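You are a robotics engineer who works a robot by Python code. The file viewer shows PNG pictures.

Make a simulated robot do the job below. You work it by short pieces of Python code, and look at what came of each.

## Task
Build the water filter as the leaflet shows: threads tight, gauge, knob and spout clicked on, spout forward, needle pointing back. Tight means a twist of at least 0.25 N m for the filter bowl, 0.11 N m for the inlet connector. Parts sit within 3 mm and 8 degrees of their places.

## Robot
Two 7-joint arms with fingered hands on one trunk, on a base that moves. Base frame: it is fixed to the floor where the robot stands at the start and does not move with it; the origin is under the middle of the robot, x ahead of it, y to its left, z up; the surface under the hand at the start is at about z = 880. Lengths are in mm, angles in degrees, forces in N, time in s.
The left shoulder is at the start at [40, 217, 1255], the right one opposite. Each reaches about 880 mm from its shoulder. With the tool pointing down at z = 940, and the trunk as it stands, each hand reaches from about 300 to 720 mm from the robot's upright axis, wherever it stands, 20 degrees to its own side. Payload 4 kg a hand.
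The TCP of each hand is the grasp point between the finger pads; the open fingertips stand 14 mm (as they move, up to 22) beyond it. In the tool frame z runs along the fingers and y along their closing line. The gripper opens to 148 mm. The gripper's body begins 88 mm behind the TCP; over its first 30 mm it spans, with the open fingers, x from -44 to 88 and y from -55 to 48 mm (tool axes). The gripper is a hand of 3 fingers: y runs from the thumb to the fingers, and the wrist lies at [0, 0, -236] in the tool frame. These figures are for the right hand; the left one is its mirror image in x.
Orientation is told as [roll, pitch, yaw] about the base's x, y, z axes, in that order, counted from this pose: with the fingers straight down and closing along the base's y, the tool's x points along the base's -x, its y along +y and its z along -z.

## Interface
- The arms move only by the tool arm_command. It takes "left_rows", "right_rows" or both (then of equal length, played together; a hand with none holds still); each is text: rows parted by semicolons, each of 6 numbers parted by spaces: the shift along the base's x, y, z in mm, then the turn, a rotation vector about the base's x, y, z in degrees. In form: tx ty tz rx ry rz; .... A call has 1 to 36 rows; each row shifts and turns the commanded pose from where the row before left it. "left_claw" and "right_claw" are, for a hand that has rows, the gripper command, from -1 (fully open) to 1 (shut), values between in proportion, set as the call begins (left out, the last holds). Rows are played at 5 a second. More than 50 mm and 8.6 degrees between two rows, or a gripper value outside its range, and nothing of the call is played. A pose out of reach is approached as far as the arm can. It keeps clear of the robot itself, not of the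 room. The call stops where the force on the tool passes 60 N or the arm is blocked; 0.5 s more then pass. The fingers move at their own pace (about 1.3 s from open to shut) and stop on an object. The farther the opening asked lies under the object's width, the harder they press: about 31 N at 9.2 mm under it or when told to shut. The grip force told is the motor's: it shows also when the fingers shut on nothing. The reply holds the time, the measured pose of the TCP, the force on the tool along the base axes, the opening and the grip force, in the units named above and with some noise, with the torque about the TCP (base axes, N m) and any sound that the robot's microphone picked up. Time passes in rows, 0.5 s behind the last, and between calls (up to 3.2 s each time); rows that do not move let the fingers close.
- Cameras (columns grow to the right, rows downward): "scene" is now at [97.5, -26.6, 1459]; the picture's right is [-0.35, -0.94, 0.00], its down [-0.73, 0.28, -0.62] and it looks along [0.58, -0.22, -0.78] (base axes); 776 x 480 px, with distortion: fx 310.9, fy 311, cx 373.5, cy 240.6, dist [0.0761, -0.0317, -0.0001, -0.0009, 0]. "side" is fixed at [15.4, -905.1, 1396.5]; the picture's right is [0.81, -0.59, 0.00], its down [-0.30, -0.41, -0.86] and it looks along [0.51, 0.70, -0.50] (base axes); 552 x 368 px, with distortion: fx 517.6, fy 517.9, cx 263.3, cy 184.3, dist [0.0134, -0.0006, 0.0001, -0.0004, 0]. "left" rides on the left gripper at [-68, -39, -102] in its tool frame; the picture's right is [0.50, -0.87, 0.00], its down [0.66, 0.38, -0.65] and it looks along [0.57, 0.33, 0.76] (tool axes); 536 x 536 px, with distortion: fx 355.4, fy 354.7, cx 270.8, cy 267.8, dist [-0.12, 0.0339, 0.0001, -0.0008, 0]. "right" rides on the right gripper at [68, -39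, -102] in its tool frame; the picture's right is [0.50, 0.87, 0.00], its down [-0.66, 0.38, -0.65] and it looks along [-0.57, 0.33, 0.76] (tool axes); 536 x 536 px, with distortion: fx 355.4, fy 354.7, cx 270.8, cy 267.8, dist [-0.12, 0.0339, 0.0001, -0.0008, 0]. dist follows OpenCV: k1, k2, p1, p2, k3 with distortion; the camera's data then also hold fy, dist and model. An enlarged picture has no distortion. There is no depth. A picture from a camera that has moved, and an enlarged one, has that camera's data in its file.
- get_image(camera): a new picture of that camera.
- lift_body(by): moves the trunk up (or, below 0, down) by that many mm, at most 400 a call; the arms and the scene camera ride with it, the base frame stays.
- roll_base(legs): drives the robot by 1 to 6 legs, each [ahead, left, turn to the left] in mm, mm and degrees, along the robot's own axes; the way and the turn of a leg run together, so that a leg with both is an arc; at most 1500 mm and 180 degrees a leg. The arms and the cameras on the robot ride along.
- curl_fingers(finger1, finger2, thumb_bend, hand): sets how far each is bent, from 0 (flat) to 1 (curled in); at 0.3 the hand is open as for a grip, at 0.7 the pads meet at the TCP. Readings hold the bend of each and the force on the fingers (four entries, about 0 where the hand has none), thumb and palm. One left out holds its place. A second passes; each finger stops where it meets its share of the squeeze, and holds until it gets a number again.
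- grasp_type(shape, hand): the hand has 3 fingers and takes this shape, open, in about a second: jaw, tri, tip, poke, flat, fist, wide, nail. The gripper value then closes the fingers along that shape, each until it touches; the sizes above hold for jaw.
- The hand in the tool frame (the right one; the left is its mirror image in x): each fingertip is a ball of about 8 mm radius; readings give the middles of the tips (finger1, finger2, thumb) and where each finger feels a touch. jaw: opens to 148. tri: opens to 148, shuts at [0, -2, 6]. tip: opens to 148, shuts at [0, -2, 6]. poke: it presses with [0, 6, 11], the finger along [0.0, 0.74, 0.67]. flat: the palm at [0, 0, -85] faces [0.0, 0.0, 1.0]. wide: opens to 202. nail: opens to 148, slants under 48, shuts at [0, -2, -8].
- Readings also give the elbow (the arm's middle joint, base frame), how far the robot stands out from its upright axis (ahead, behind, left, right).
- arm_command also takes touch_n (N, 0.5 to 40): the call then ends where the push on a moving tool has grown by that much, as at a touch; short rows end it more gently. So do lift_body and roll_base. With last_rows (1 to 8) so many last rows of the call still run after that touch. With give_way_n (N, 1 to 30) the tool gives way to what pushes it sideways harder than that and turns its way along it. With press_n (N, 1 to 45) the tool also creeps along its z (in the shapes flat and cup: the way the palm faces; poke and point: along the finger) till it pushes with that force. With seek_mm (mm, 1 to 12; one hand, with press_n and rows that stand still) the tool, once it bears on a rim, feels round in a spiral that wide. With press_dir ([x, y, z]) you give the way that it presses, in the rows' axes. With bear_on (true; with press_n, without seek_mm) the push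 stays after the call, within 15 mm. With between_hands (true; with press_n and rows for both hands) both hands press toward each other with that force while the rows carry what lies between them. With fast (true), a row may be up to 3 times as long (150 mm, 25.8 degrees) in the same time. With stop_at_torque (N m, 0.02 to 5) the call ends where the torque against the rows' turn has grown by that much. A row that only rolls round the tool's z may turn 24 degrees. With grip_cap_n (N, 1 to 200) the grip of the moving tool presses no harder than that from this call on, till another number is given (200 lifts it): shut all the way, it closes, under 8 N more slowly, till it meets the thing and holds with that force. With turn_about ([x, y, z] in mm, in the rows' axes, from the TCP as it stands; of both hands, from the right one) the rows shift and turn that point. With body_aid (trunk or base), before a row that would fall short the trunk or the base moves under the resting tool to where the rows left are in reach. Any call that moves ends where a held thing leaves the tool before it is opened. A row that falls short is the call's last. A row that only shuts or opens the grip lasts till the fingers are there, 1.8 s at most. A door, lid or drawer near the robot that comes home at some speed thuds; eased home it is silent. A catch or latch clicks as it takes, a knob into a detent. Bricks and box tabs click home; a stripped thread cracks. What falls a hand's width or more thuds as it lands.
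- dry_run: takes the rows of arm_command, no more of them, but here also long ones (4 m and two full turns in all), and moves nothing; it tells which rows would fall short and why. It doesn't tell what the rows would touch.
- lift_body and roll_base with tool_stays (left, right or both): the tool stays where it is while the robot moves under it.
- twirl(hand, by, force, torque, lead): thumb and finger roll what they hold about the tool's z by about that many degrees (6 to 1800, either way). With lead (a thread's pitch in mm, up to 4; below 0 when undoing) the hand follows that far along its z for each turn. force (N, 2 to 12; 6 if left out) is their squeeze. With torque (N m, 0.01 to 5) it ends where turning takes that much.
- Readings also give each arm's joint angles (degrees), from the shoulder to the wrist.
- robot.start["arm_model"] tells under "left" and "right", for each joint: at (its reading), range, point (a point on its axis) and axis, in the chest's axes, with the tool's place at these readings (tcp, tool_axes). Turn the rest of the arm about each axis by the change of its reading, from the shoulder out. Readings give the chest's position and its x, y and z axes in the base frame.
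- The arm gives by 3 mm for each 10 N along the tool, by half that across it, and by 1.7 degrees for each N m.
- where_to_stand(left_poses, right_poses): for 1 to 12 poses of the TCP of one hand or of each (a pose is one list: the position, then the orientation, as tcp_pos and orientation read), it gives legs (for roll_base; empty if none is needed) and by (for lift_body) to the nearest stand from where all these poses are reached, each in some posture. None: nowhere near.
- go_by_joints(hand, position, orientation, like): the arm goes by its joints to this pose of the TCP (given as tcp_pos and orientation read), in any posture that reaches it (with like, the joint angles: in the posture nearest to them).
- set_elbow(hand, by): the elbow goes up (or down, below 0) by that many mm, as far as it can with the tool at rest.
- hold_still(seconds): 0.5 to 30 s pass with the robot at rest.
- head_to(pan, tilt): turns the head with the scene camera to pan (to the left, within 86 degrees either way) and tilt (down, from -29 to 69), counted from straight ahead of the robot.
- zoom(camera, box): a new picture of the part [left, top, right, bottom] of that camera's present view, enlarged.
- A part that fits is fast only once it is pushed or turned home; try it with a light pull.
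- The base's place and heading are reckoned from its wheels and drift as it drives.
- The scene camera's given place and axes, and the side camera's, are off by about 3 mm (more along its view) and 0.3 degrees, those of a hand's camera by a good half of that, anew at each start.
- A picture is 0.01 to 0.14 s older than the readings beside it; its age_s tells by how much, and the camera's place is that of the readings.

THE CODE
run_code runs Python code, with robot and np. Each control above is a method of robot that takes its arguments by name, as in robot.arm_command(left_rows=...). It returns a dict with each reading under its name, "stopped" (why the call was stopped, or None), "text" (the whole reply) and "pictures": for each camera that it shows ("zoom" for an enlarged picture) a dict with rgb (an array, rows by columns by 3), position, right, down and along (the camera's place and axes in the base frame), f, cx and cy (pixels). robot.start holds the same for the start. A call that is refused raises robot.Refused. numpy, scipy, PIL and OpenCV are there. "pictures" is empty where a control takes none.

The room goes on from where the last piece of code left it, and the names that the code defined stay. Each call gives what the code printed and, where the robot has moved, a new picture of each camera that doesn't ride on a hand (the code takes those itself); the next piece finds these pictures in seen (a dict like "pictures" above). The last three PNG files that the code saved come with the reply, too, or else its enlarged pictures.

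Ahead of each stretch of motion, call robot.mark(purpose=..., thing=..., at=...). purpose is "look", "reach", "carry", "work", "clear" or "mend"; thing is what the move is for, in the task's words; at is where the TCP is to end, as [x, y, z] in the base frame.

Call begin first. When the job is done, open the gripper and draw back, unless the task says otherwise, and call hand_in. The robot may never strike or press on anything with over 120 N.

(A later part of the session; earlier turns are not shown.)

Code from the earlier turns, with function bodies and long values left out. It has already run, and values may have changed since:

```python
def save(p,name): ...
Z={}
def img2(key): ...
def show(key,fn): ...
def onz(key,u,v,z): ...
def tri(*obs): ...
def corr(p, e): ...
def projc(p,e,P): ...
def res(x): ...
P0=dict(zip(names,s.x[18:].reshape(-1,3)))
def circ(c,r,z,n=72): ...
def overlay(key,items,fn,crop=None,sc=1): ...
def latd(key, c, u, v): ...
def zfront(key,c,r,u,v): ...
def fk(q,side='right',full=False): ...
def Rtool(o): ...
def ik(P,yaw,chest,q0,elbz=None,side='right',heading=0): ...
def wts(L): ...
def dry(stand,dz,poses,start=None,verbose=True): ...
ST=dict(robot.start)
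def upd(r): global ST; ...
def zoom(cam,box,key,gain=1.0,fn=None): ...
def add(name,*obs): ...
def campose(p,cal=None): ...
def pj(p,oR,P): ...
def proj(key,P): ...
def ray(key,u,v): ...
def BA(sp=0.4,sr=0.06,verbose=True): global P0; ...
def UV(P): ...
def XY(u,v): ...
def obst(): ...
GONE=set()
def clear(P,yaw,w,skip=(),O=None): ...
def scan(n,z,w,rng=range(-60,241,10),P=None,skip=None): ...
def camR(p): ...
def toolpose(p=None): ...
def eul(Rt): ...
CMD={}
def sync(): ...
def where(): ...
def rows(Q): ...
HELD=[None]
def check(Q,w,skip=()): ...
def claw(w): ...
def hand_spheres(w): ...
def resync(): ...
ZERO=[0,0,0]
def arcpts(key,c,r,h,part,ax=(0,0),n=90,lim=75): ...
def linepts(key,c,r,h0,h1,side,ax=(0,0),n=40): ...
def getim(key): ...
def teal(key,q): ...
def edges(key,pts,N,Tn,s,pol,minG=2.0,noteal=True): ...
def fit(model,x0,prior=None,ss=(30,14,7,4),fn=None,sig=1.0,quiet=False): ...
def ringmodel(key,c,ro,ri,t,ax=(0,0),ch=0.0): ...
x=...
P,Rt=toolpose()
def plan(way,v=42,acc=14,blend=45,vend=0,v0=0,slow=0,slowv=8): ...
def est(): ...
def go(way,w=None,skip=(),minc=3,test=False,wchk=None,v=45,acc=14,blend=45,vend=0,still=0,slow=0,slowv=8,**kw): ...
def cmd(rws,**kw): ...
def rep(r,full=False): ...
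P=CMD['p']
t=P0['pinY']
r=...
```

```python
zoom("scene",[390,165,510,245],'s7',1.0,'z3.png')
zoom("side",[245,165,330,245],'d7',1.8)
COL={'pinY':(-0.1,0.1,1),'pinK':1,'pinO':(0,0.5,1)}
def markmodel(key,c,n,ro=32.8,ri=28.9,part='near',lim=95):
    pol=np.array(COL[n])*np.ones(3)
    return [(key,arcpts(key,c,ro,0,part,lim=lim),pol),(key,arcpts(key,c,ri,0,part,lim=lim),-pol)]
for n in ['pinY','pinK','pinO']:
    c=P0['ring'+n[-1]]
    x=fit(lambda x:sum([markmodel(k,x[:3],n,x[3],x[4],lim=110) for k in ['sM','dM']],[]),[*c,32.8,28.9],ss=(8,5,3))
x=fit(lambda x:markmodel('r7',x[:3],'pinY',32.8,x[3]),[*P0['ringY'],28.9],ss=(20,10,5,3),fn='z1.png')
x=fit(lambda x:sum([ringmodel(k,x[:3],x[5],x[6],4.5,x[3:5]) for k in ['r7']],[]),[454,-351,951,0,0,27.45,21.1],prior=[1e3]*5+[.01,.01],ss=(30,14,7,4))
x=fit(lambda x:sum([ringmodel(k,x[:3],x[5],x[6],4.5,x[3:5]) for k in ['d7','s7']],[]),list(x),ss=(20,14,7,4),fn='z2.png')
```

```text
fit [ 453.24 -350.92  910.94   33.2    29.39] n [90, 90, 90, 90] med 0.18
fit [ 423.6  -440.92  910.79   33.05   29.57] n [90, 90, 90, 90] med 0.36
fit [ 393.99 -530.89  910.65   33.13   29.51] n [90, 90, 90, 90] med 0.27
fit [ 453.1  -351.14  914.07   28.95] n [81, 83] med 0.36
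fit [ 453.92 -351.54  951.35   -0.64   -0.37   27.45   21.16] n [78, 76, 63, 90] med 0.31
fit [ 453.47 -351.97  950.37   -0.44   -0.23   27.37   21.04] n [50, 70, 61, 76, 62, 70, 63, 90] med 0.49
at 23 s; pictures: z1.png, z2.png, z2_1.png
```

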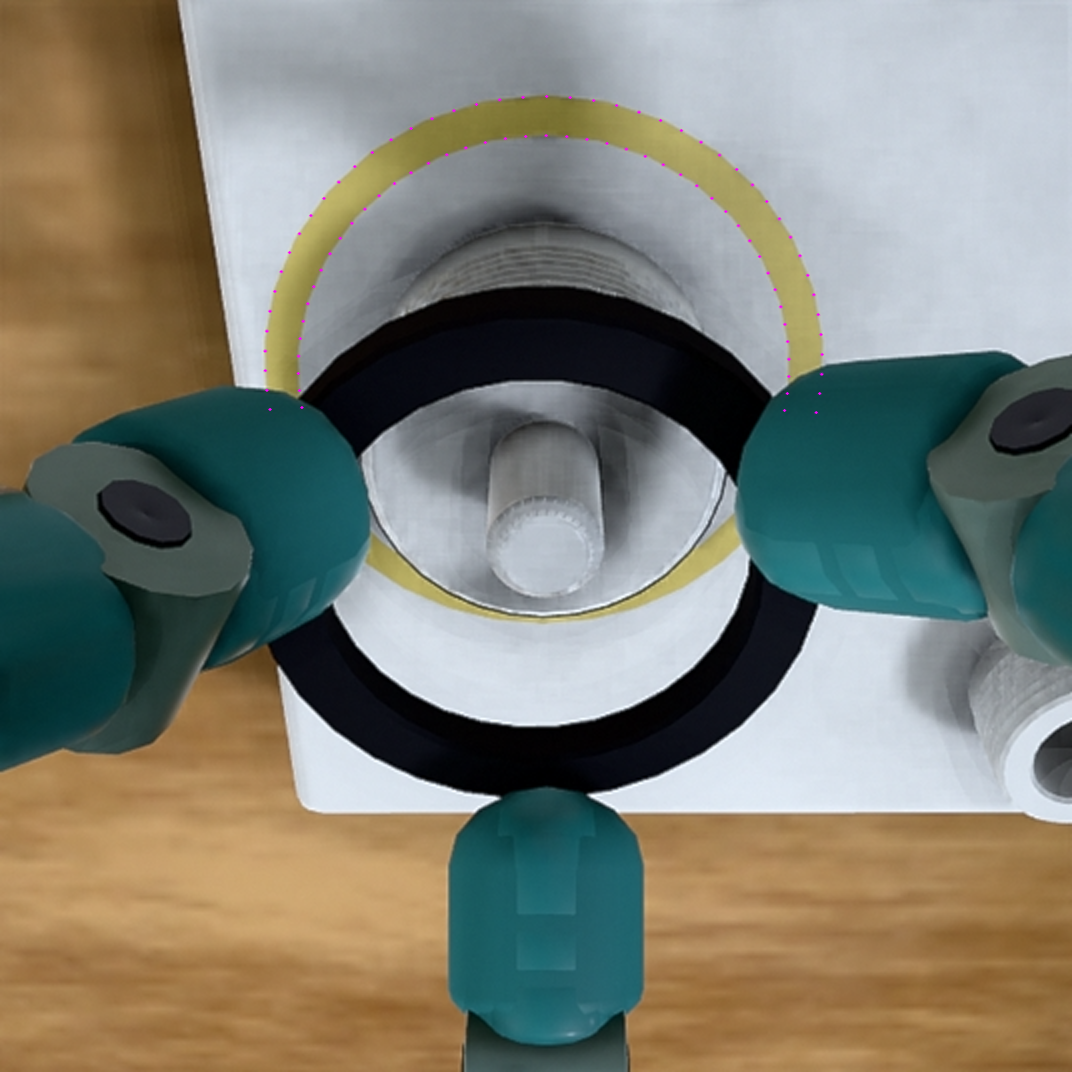

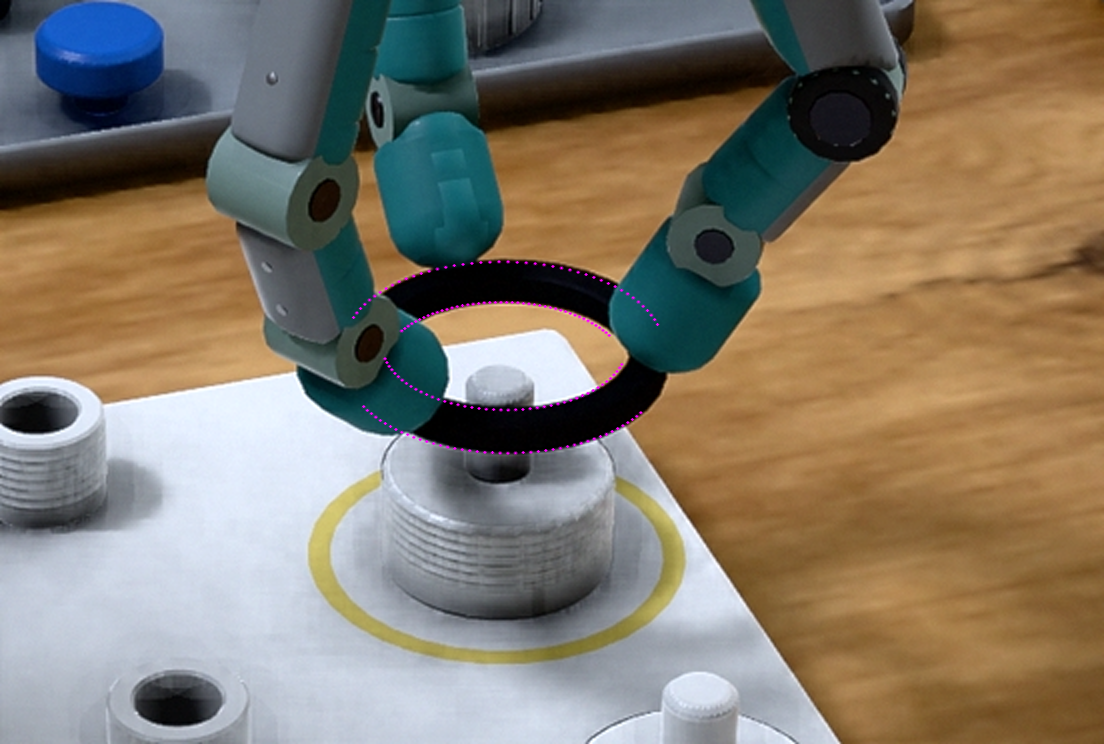

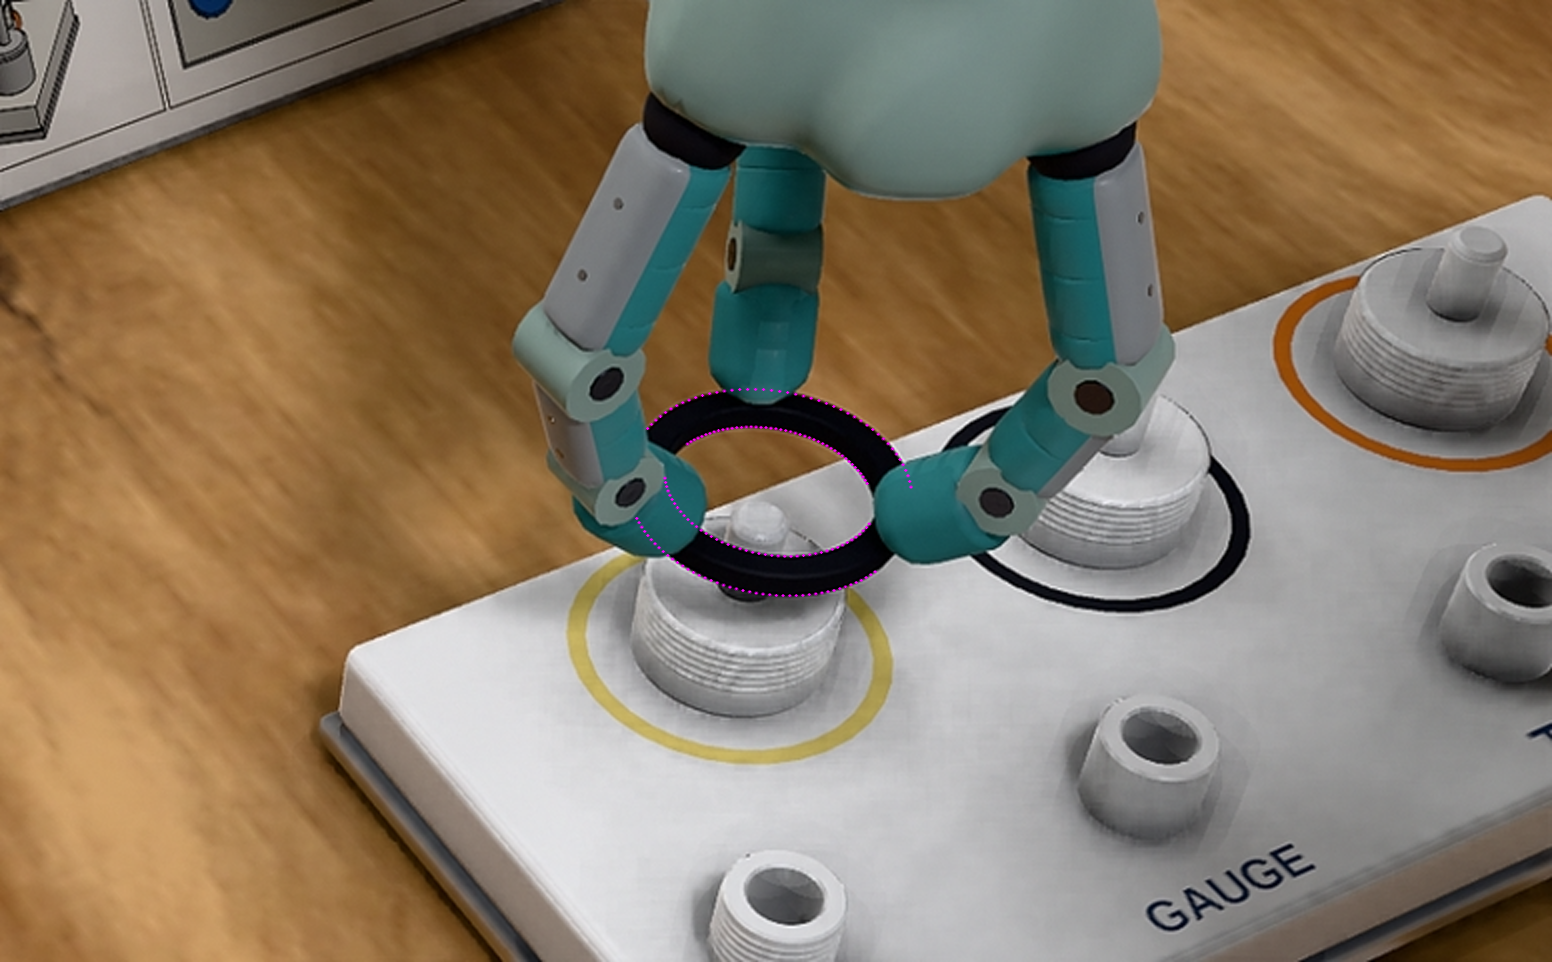

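```python
for n,c in zip('YKO',[[453.24,-350.92,910.8],[423.6,-440.92,910.8],[393.99,-530.89,910.8]]): P0['m'+n]=np.array(c)
def markmodel(key,c,n,ro=33.13,ri=29.4,part='near',lim=95):
    pol=np.array(COL[n])*np.ones(3)
    return [(key,arcpts(key,c,ro,0,part,lim=lim),pol),(key,arcpts(key,c,ri,0,part,lim=lim),-pol)]
robot.mark(purpose="carry",thing="sealing ring",at=[453.4,-349.8,931])
r=cmd([[-.4,1.1,-4],[0,0,-5],[0,0,-5]]+[[0,0,-2.5]]*4+[[0,0,-4]]*3+[[0,0,-1.5]]*6,touch_n=2.5)
zoom("right",[140,130,400,330],'r8',1.0,'z1.png')
zoom("side",[245,180,325,245],'d8',1.8,'z2.png')
```

```text
stop: stopped in row 8 (right hand): the force on the tool changed by as much as was asked; the commanded pose now lies on the row's line, as far along as the tool got | clock=25.6 tcp_pos=[452.4, -351.8, 949.7] force=[0.3, 0.0, -0.7] torque=[0.01, 0.02, -0.01] gripper_width=43.7 grip_force=7.8 joint angles=[87.0, 92.2, -99.8, 98.4, -119.2, 92.3, 27.3] finger forces=[4.5, 4.9, 0.0, 0.0, 4.4, 0.0]
   extra: {'right_touch': [[26.8, 8.4, 13.3], [-20.0, 16.7, 12.7], [-3.8, -28.3, 13.5]], 'stopped in row 8 (right hand)': "the force on the tool changed by as much as was asked; the commanded pose now lies on the row's line, as far along as the tool got"}
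   at [ 452.88 -351.87  949.41] [ 0.06 -0.06 41.99]
at 26 s; pictures: scene, side, z1.png, z2.png
```

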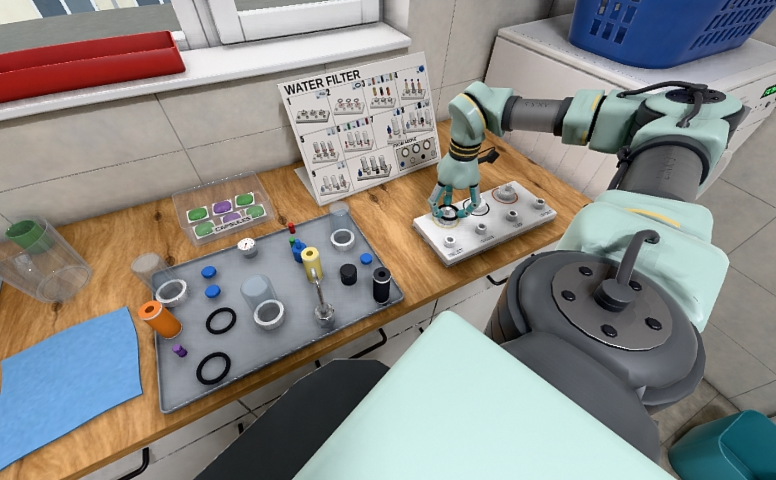

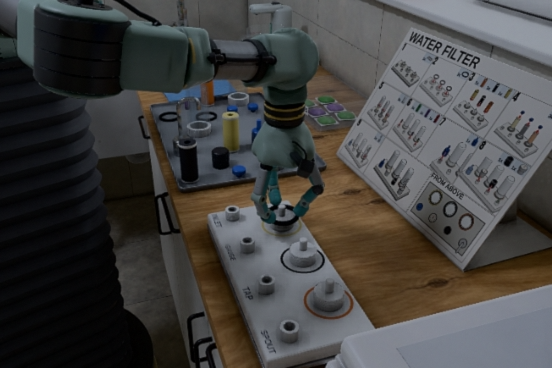

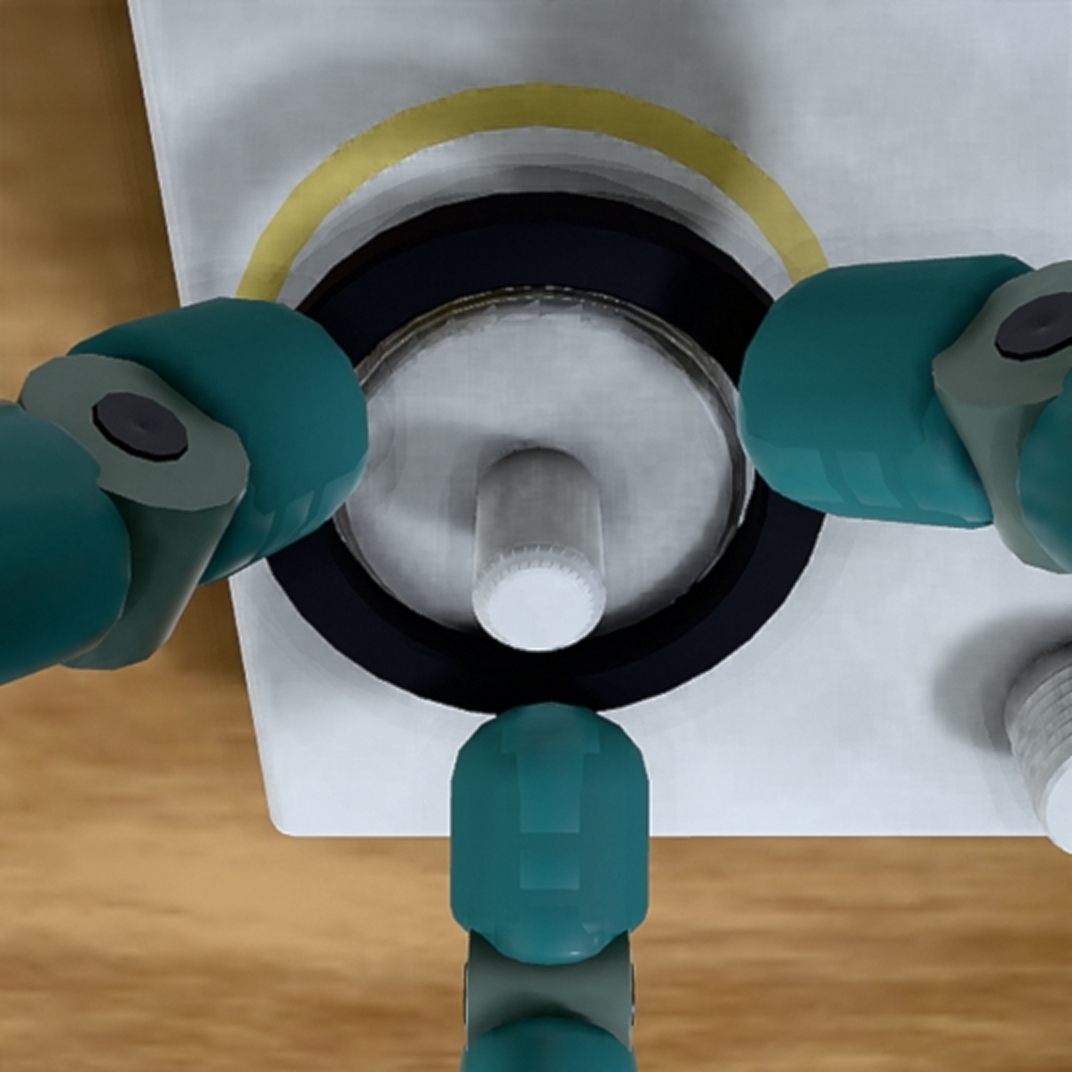

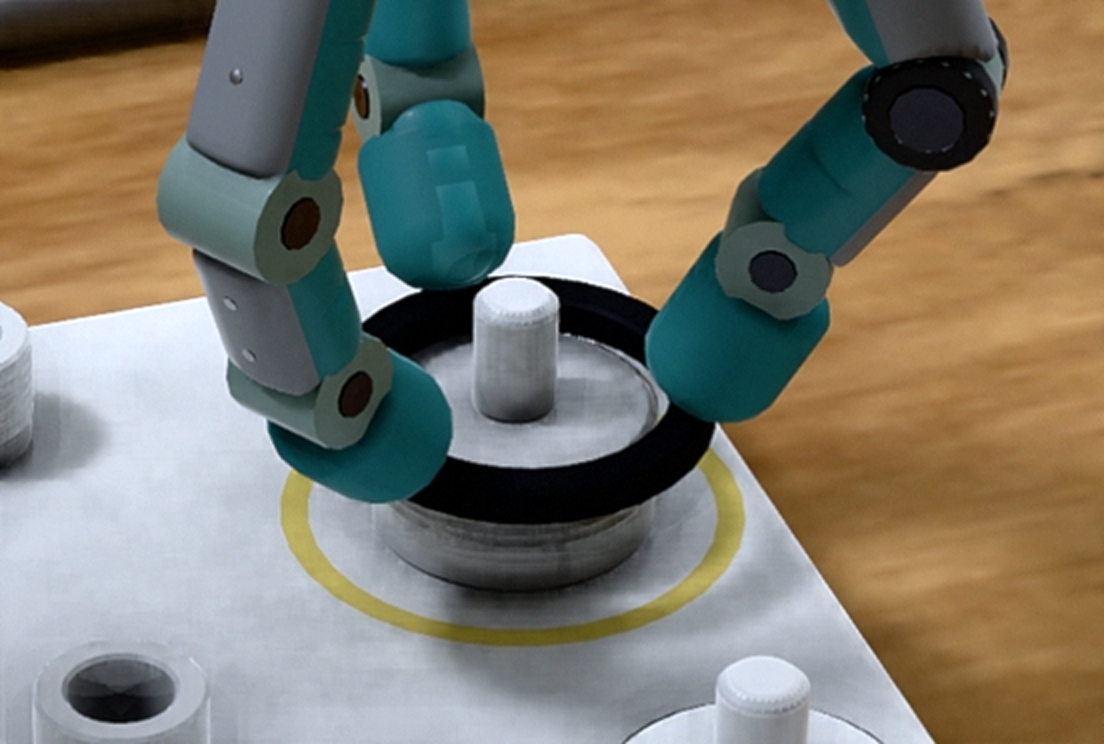

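```python
def localcal(key,model,c,ss=(14,7,4),freez=None,quiet=True):
    """shift this picture's camera so that the known target (centre c) fits"""
    p=Z[key];p['shot']='L'+key;p.pop('loc',None)
    hand=p['cam']=='right' if freez is None else freez
    if hand: x=fit(lambda x:model(key,x[:3]),c,ss=ss,quiet=quiet);d=x-c
    else: x=fit(lambda x:model(key,[x[0],x[1],c[2]]),c[:2],ss=ss,quiet=quiet);d=np.r_[x-c[:2],0]
    p['loc']=-d;return d
_campose=campose
def campose(p,cal=None):
    o,R=_campose(p,cal);return (o+p['loc'] if 'loc' in p else o),R
def ringrel(n,tag,fn=None):
    m=P0['m'+n[-1]];P=CMD['p']
    keys=[]
    for cam,key,g,h in [('right','r'+tag,1,135),('side','d'+tag,1.8,42),('scene','s'+tag,1.0,40)]:
        if cam=='right': box=[140,80,400,340]
        else:
            q=rawproj(cam,[m[0],m[1],(m[2]+P[2]-10)/2]);box=[q[0]-h,q[1]-h*.75,q[0]+h,q[1]+h*.75]
        zoom(cam,box,key,g);print(cam,localcal(key,lambda k,c:markmodel(k,c,n,lim=85),m,ss=(25,14,7,4)),end=' ');keys.append(key)
    print()
    x0=[P[0],P[1],P[2]-19,0,0]
    x=fit(lambda x:ringmodel(keys[0],x[:3],27.42,21.1,4.5,x[3:5]),x0,ss=(40,20,10,5))
    fit(lambda x:sum([ringmodel(k,x[:3],27.42,21.1,4.5,x[3:5]) for k in keys[1:]],[]),x,ss=(14,7,4))
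    x=fit(lambda x:sum([ringmodel(k,x[:3],27.42,21.1,4.5,x[3:5]) for k in keys],[]),x,ss=(10,7,4),fn=fn)
    print('offset',x[:3]-m);return x[:3]-m
def rawproj(cam,P):
    p=dict(robot.get_image(camera=cam)['pictures'][cam]);p['cam']=cam
    o,R=_campose(p);q=(np.array(P,float)-o)@R;x=q[:2]/q[2];k={'scene':(0.0761,-0.0317),'side':(0.0134,-0.0006),'right':(-0.12,0.0339)}[cam];r2=x@x
    x=x*(1+k[0]*r2+k[1]*r2*r2);return np.array([x[0]*p['f']+p['cx'],x[1]*p['f']+p['cy']])
d=ringrel('pinY','9','z1.png')
```

```text
right [0.94 0.46 0.95] side [ 0.12 -0.19  0.  ] scene [-0.44  1.2   0.  ] 
fit [ 452.48 -353.33  928.63    0.54   -0.47] n [76, 75, 62, 79] med 0.36
fit [ 452.24 -353.86  930.      1.02   -0.15] n [49, 70, 62, 54, 63, 69, 63, 81] med 0.48
fit [ 452.33 -353.87  929.87    0.6    -0.05] n [77, 75, 62, 87, 45, 70, 62, 52, 63, 69, 63, 82] med 0.88
offset [-0.91 -2.95 19.07]
at 26 s; pictures: z1.png, z1_1.png, z1_2.png
```

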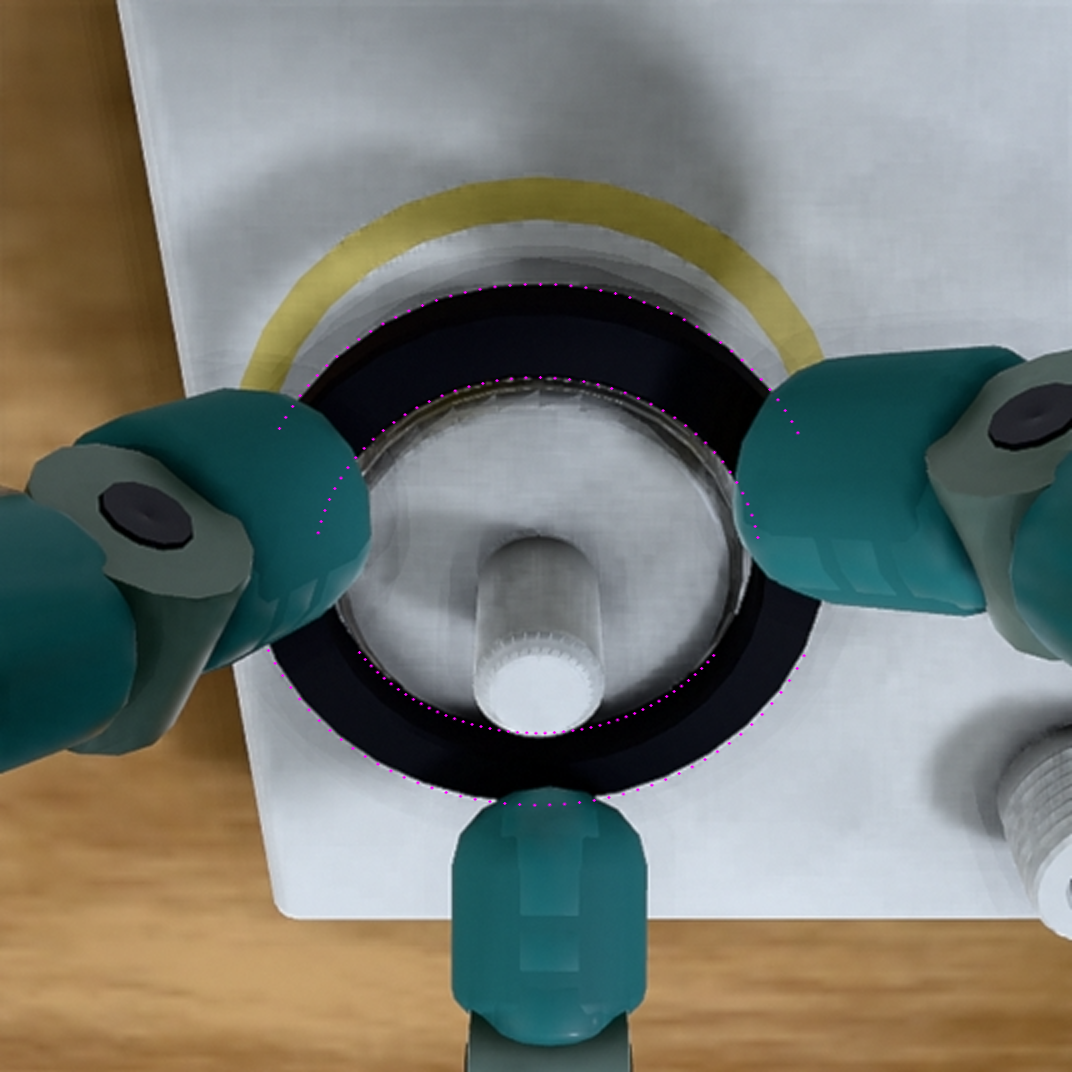

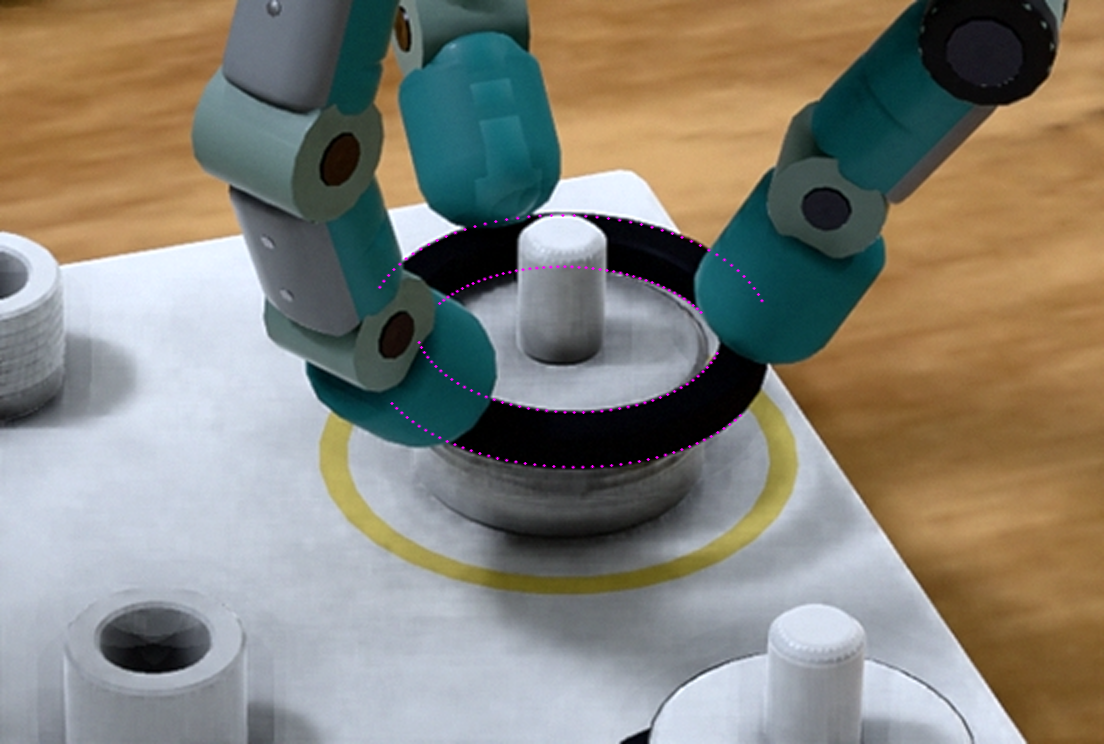

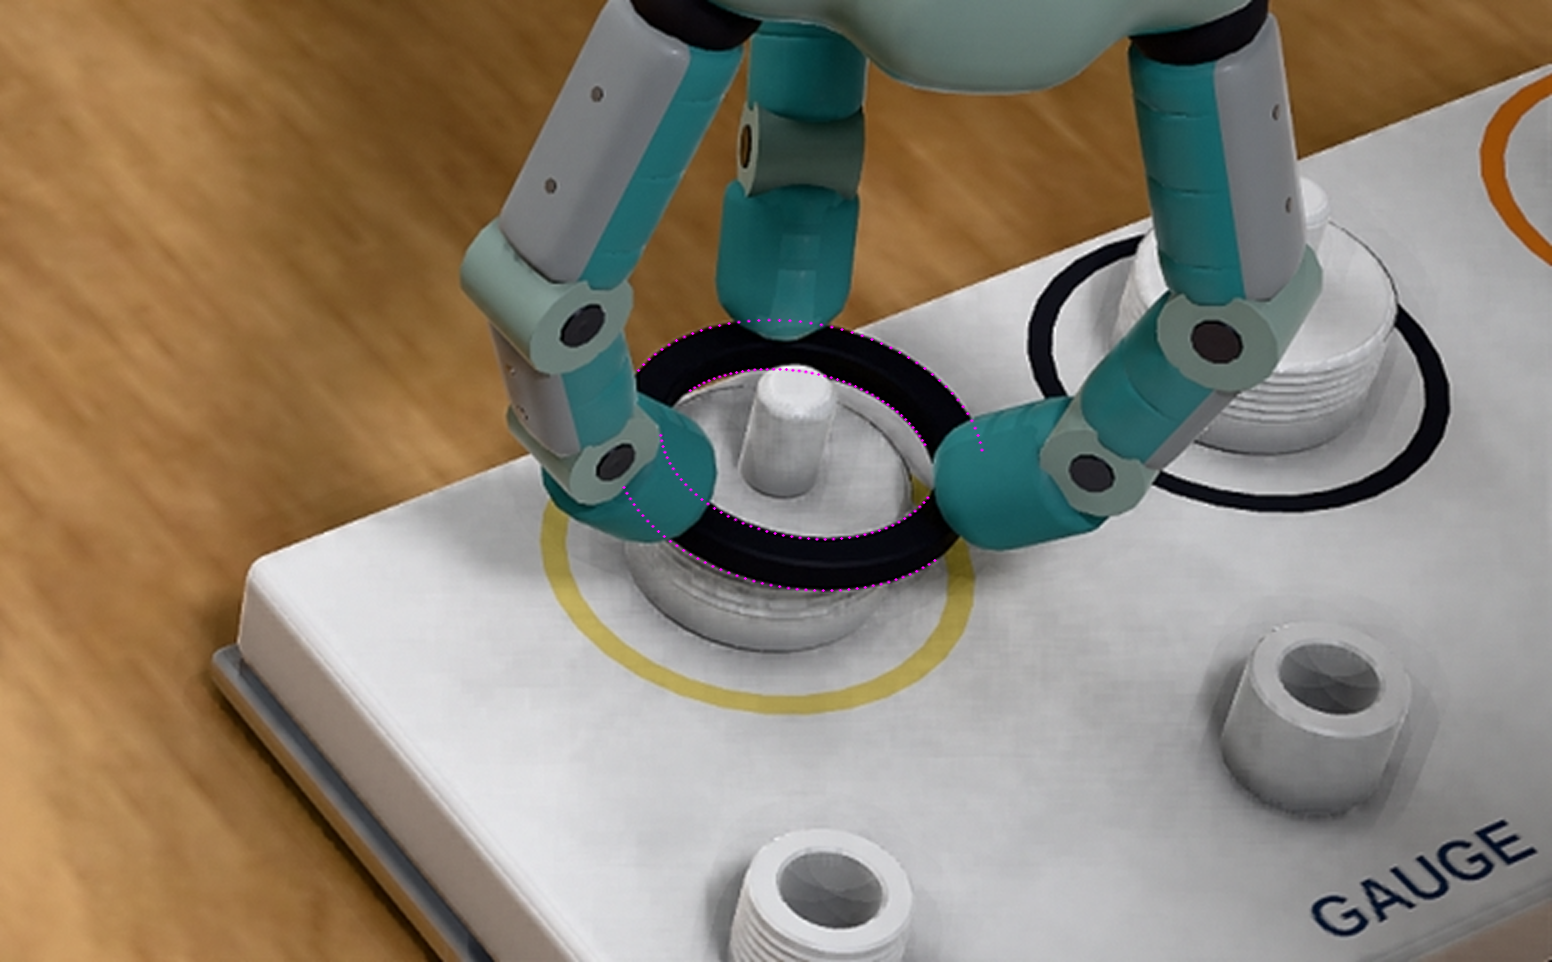

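```python
r=cmd([[.45,1.45,.4],[.45,1.45,0]]+[[0,0,-1.5]]*3+[[0,0,-3.5]]*3+[[0,0,-1.5]]*6,touch_n=2.5)
d=ringrel('pinY','10');show('r10','z1.png');show('d10','z2.png')
```

```text
stop: stopped in row 5 (right hand): the force on the tool changed by as much as was asked; the commanded pose now lies on the row's line, as far along as the tool got | clock=27.1 tcp_pos=[454.3, -347.4, 947.3] force=[-1.2, 0.4, -0.9] torque=[0.0, -0.03, 0.0] gripper_width=43.7 grip_force=8.0 joint angles=[86.6, 91.8, -99.9, 98.8, -119.3, 91.8, 28.4] finger forces=[4.9, 4.2, 0.0, 0.0, 4.5, 0.0]
   extra: {'right_touch': [[27.0, 8.2, 12.9], [-20.9, 16.4, 13.2], [-3.3, -28.1, 12.7]], 'stopped in row 5 (right hand)': "the force on the tool changed by as much as was asked; the commanded pose now lies on the row's line, as far along as the tool got"}
   at [ 453.96 -347.81  947.12] [ 0.11  0.02 42.12]
right [-0.6   0.56  0.86] side [ 0.12 -0.19  0.  ] scene [-0.5   1.28  0.  ] 
fit [ 454.19 -349.83  926.7     0.37    0.21] n [77, 75, 62, 90] med 0.37
fit [ 453.93 -350.41  927.85    0.21    0.44] n [49, 70, 62, 55, 62, 69, 62, 66] med 0.61
fit [ 454.01 -350.43  927.76   -0.16    0.64] n [77, 75, 62, 90, 43, 70, 62, 54, 63, 69, 62, 66] med 0.75
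offset [ 0.77  0.49 16.96]
at 27 s; pictures: scene, side, z1.png, z2.png
```

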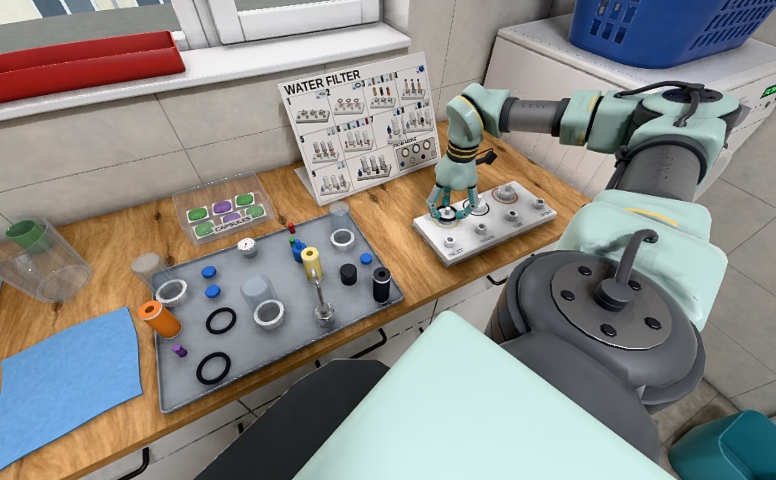

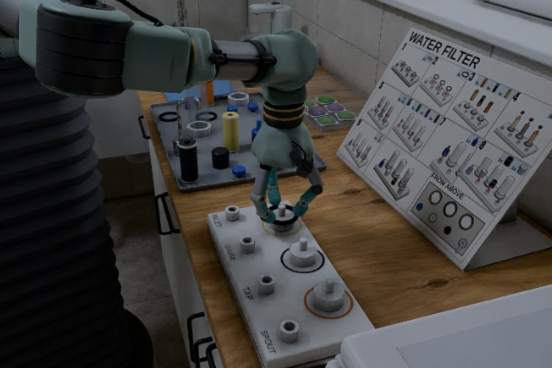

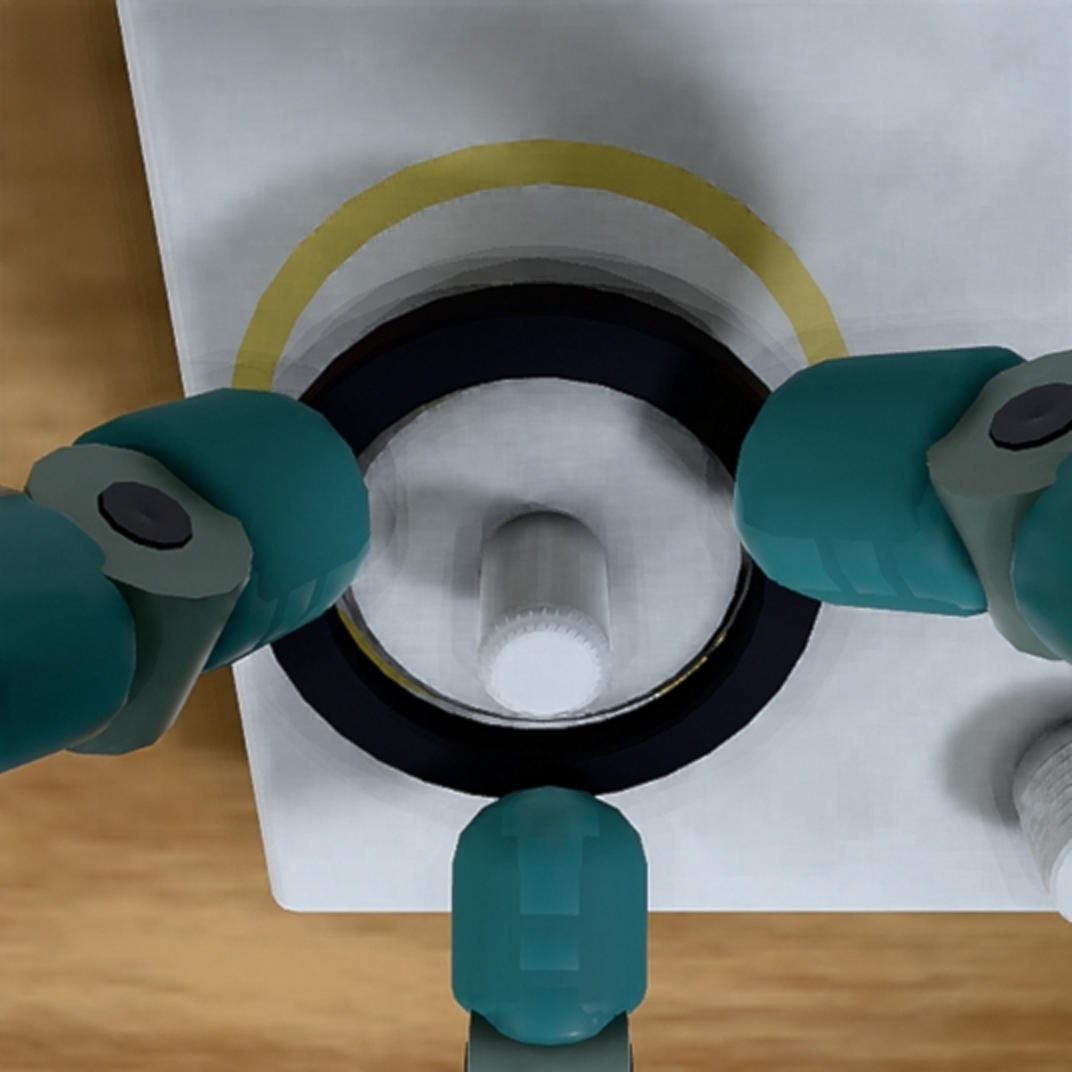

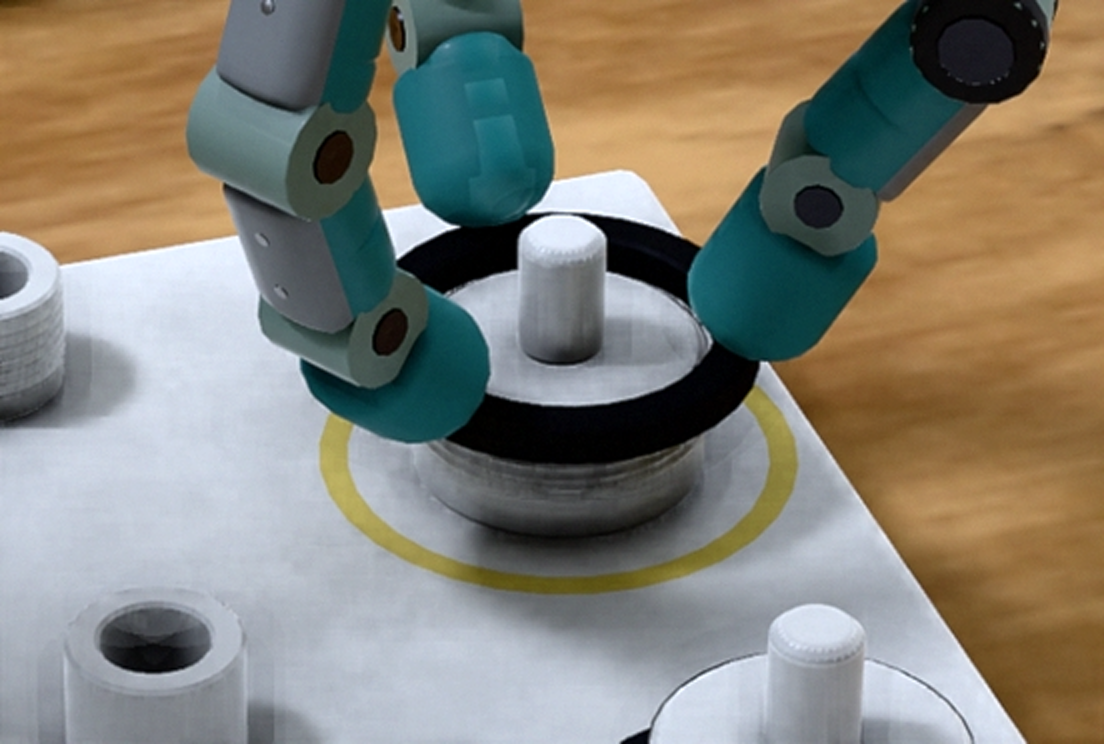

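```python
r=cmd([[-.6,-.4,-1.5],[0,0,-3],[0,0,-3.5],[0,0,-3.5],[0,0,-2.5]]+[[0,0,-1.3]]*4,touch_n=5)
d=ringrel('pinY','11');show('r11','z1.png');show('d11','z2.png')
```

```text
stop: stopped in row 7 (right hand): the force on the tool changed by as much as was asked; the commanded pose now lies on the row's line, as far along as the tool got | clock=29.0 tcp_pos=[454.9, -348.7, 936.8] force=[-0.7, -0.9, -0.9] torque=[-0.04, -0.01, -0.03] gripper_width=44.5 grip_force=8.2 joint angles=[85.3, 91.5, -100.6, 98.5, -118.6, 89.1, 29.6] finger forces=[4.6, 4.3, 0.0, 0.1, 5.1, 0.0]
   extra: {'right_touch': [[27.3, 8.2, 13.2], [-20.0, 17.0, 12.7], [-2.5, -24.0, 8.6]], 'stopped in row 7 (right hand)': "the force on the tool changed by as much as was asked; the commanded pose now lies on the row's line, as far along as the tool got"}
   at [ 454.47 -348.82  936.98] [-0.23 -0.02 42.08]
right [-0.19  0.52  1.83] side [ 0.04 -0.33  0.  ] scene [-0.53  1.19  0.  ] 
fit [ 454.26 -350.73  916.23   -0.5    -0.22] n [77, 75, 61, 0] med 0.47
fit [ 454.06 -351.03  917.47    0.37   -0.18] n [22, 69, 56, 1, 54, 69, 62, 0] med 0.69
fit [ 453.93 -351.18  917.4    -0.47    0.81] n [60, 74, 60, 0, 18, 68, 62, 5, 55, 69, 61, 0] med 1.0
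offset [ 0.69 -0.26  6.6 ]
at 29 s; pictures: scene, side, z1.png, z2.png
```

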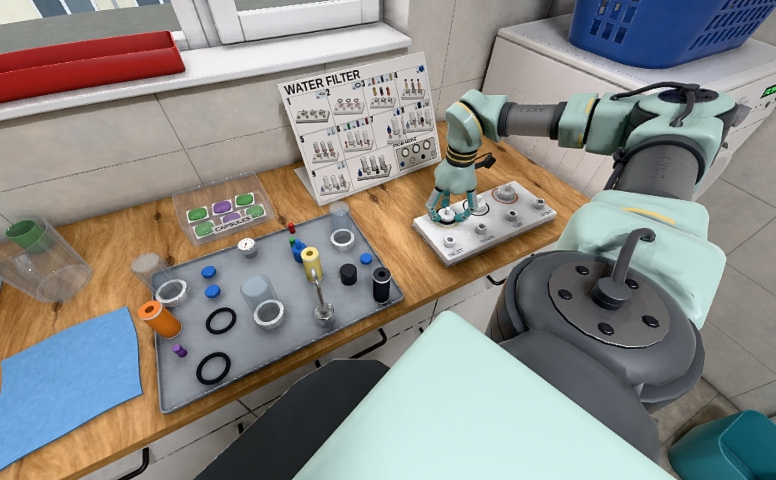

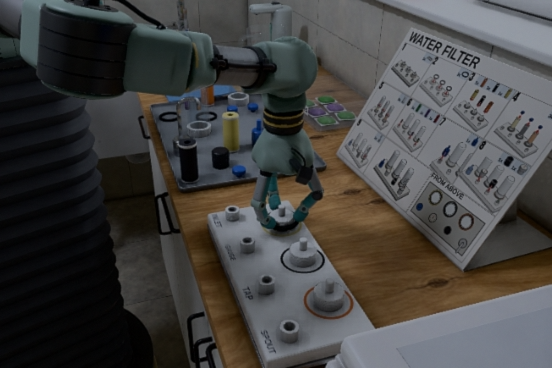

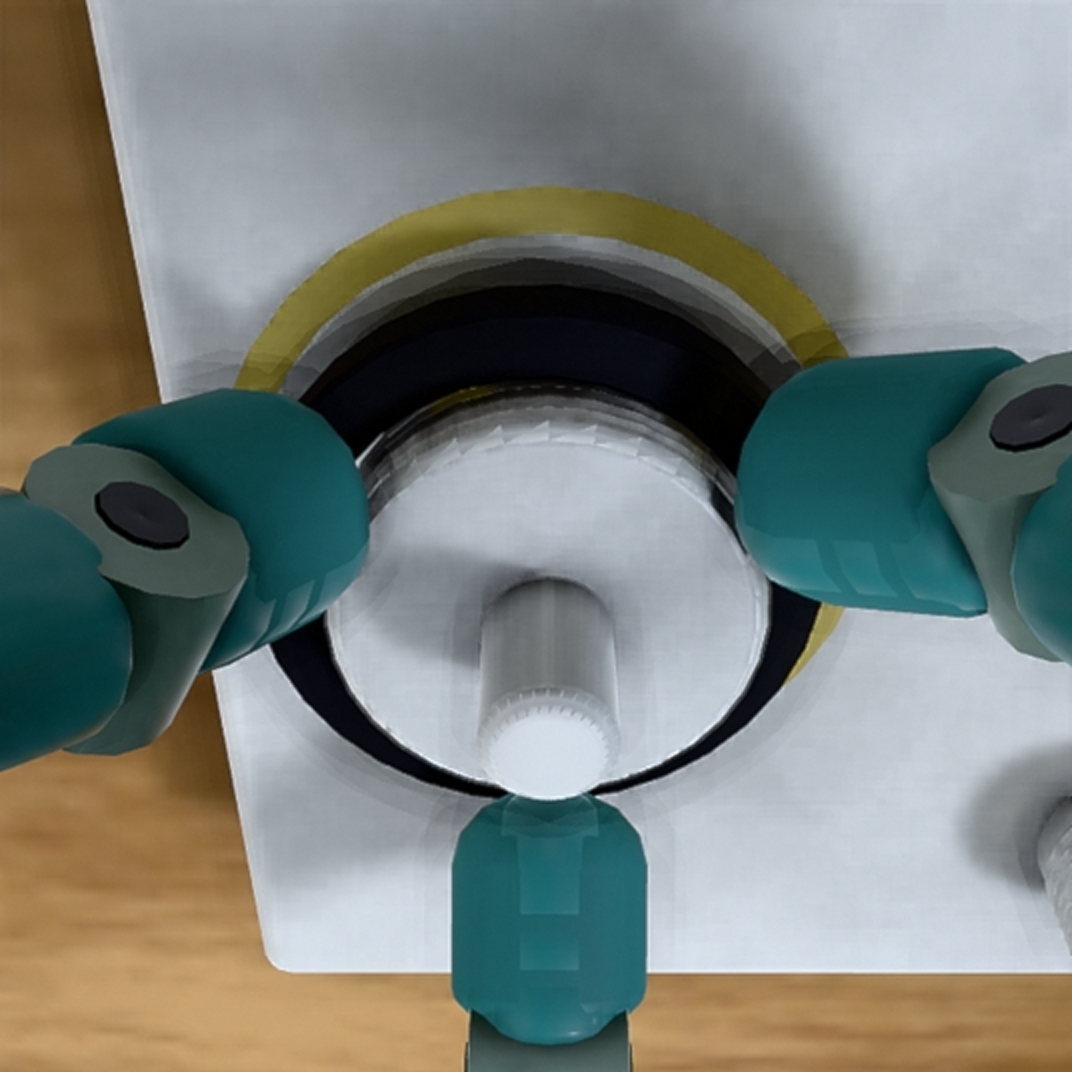

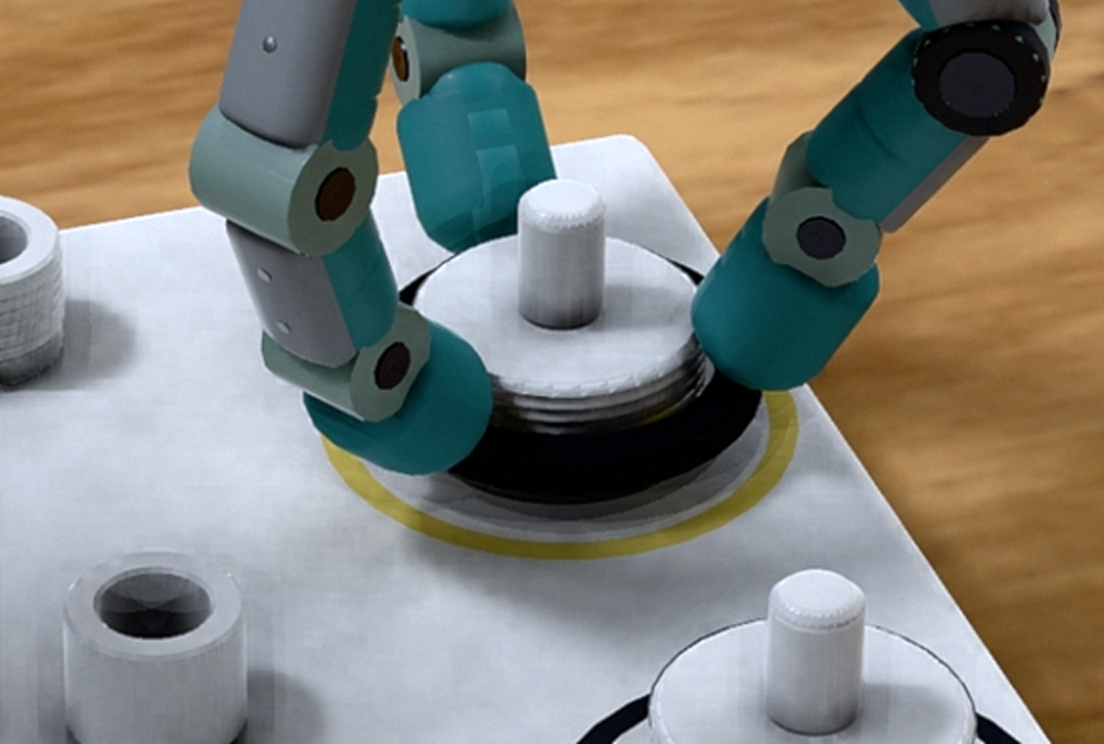

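```python
robot.mark(purpose="clear",thing="sealing ring",at=list(CMD['p']))
r=cmd([ZERO],right_claw=claw(66));HELD[0]=None
d=ringrel('pinY','12');show('r12','z1.png');show('d12','z2.png')
for n in ['ring2','ring1']: scan(n,898.5,66,range(60,241,5))
```

```text
stop: None | clock=29.9 tcp_pos=[454.1, -347.6, 936.6] force=[-1.0, 0.9, 0.0] torque=[-0.01, 0.0, -0.02] gripper_width=65.3 grip_force=0.1 joint angles=[85.3, 91.6, -100.5, 98.6, -118.5, 89.1, 29.6] finger forces=[0.1, 0.0, 0.1, 0.0, 0.0, 0.0]
   extra: {'right_mean force': [0.23, -0.73, -0.17]}
   at [ 453.44 -347.77  937.09] [-0.11 -0.05 42.05]
right [-1.07  0.81  1.05] side [ 0.05 -0.36  0.  ] scene [-0.49  1.12  0.  ] 
fit [ 453.86 -348.94  923.74    3.32   -1.26] n [1, 9, 88, 77] med 0.87
fit [ 454.36 -349.34  925.1     3.46   -2.99] n [0, 24, 78, 65, 8, 14, 80, 12] med 0.74
fit [ 453.59 -349.76  924.95    2.51   -1.03] n [0, 9, 80, 76, 0, 26, 79, 17, 2, 14, 82, 8] med 0.9
offset [ 0.35  1.16 14.15]
ring2 60:3ca3 65:2ca3 70:-1bo2 75:-2bo2 80:-3bo2 85:-2bo2 90:-0bo2 95:3bo2 100:6bo2 105:11ri1 110:10ri1 115:10ri1 120:10ri1 125:7cOO 130:2cOO 135:-2cOO 140:-5cOO 145:-6cOO 150:-6cOO 155:-4cOO 160:-0cOO 165:1bo3 170:2bo3 175:1ca3 180:-2ca3 185:-4ca3 190:-5ca3 195:-5ca3 200:-4ca3 205:-2bo2 210:-0bo2 215:3bo2 220:6bo2 225:11bo2 230:13ri1 235:13ri1 240:13cOO
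ring1 60:-3rim 65:-0rim 70:1bo2 75:2rim 80:-1rim 85:-3rim 90:-5rim 95:-7rim 100:-9rim 105:-9rim 110:-9rim 115:-9rim 120:-9rim 125:-8rim 130:-7rim 135:-8rim 140:-8rim 145:-9rim 150:-9rim 155:-9rim 160:-9rim 165:-8rim 170:-7rim 175:-5rim 180:-3rim 185:-0rim 190:3rim 195:3rim 200:0rim 205:-2rim 210:-5rim 215:-7rim 220:-9rim 225:-9rim 230:-9rim 235:-9rim 240:-9rim
at 30 s; pictures: scene, side, z1.png, z2.png
```

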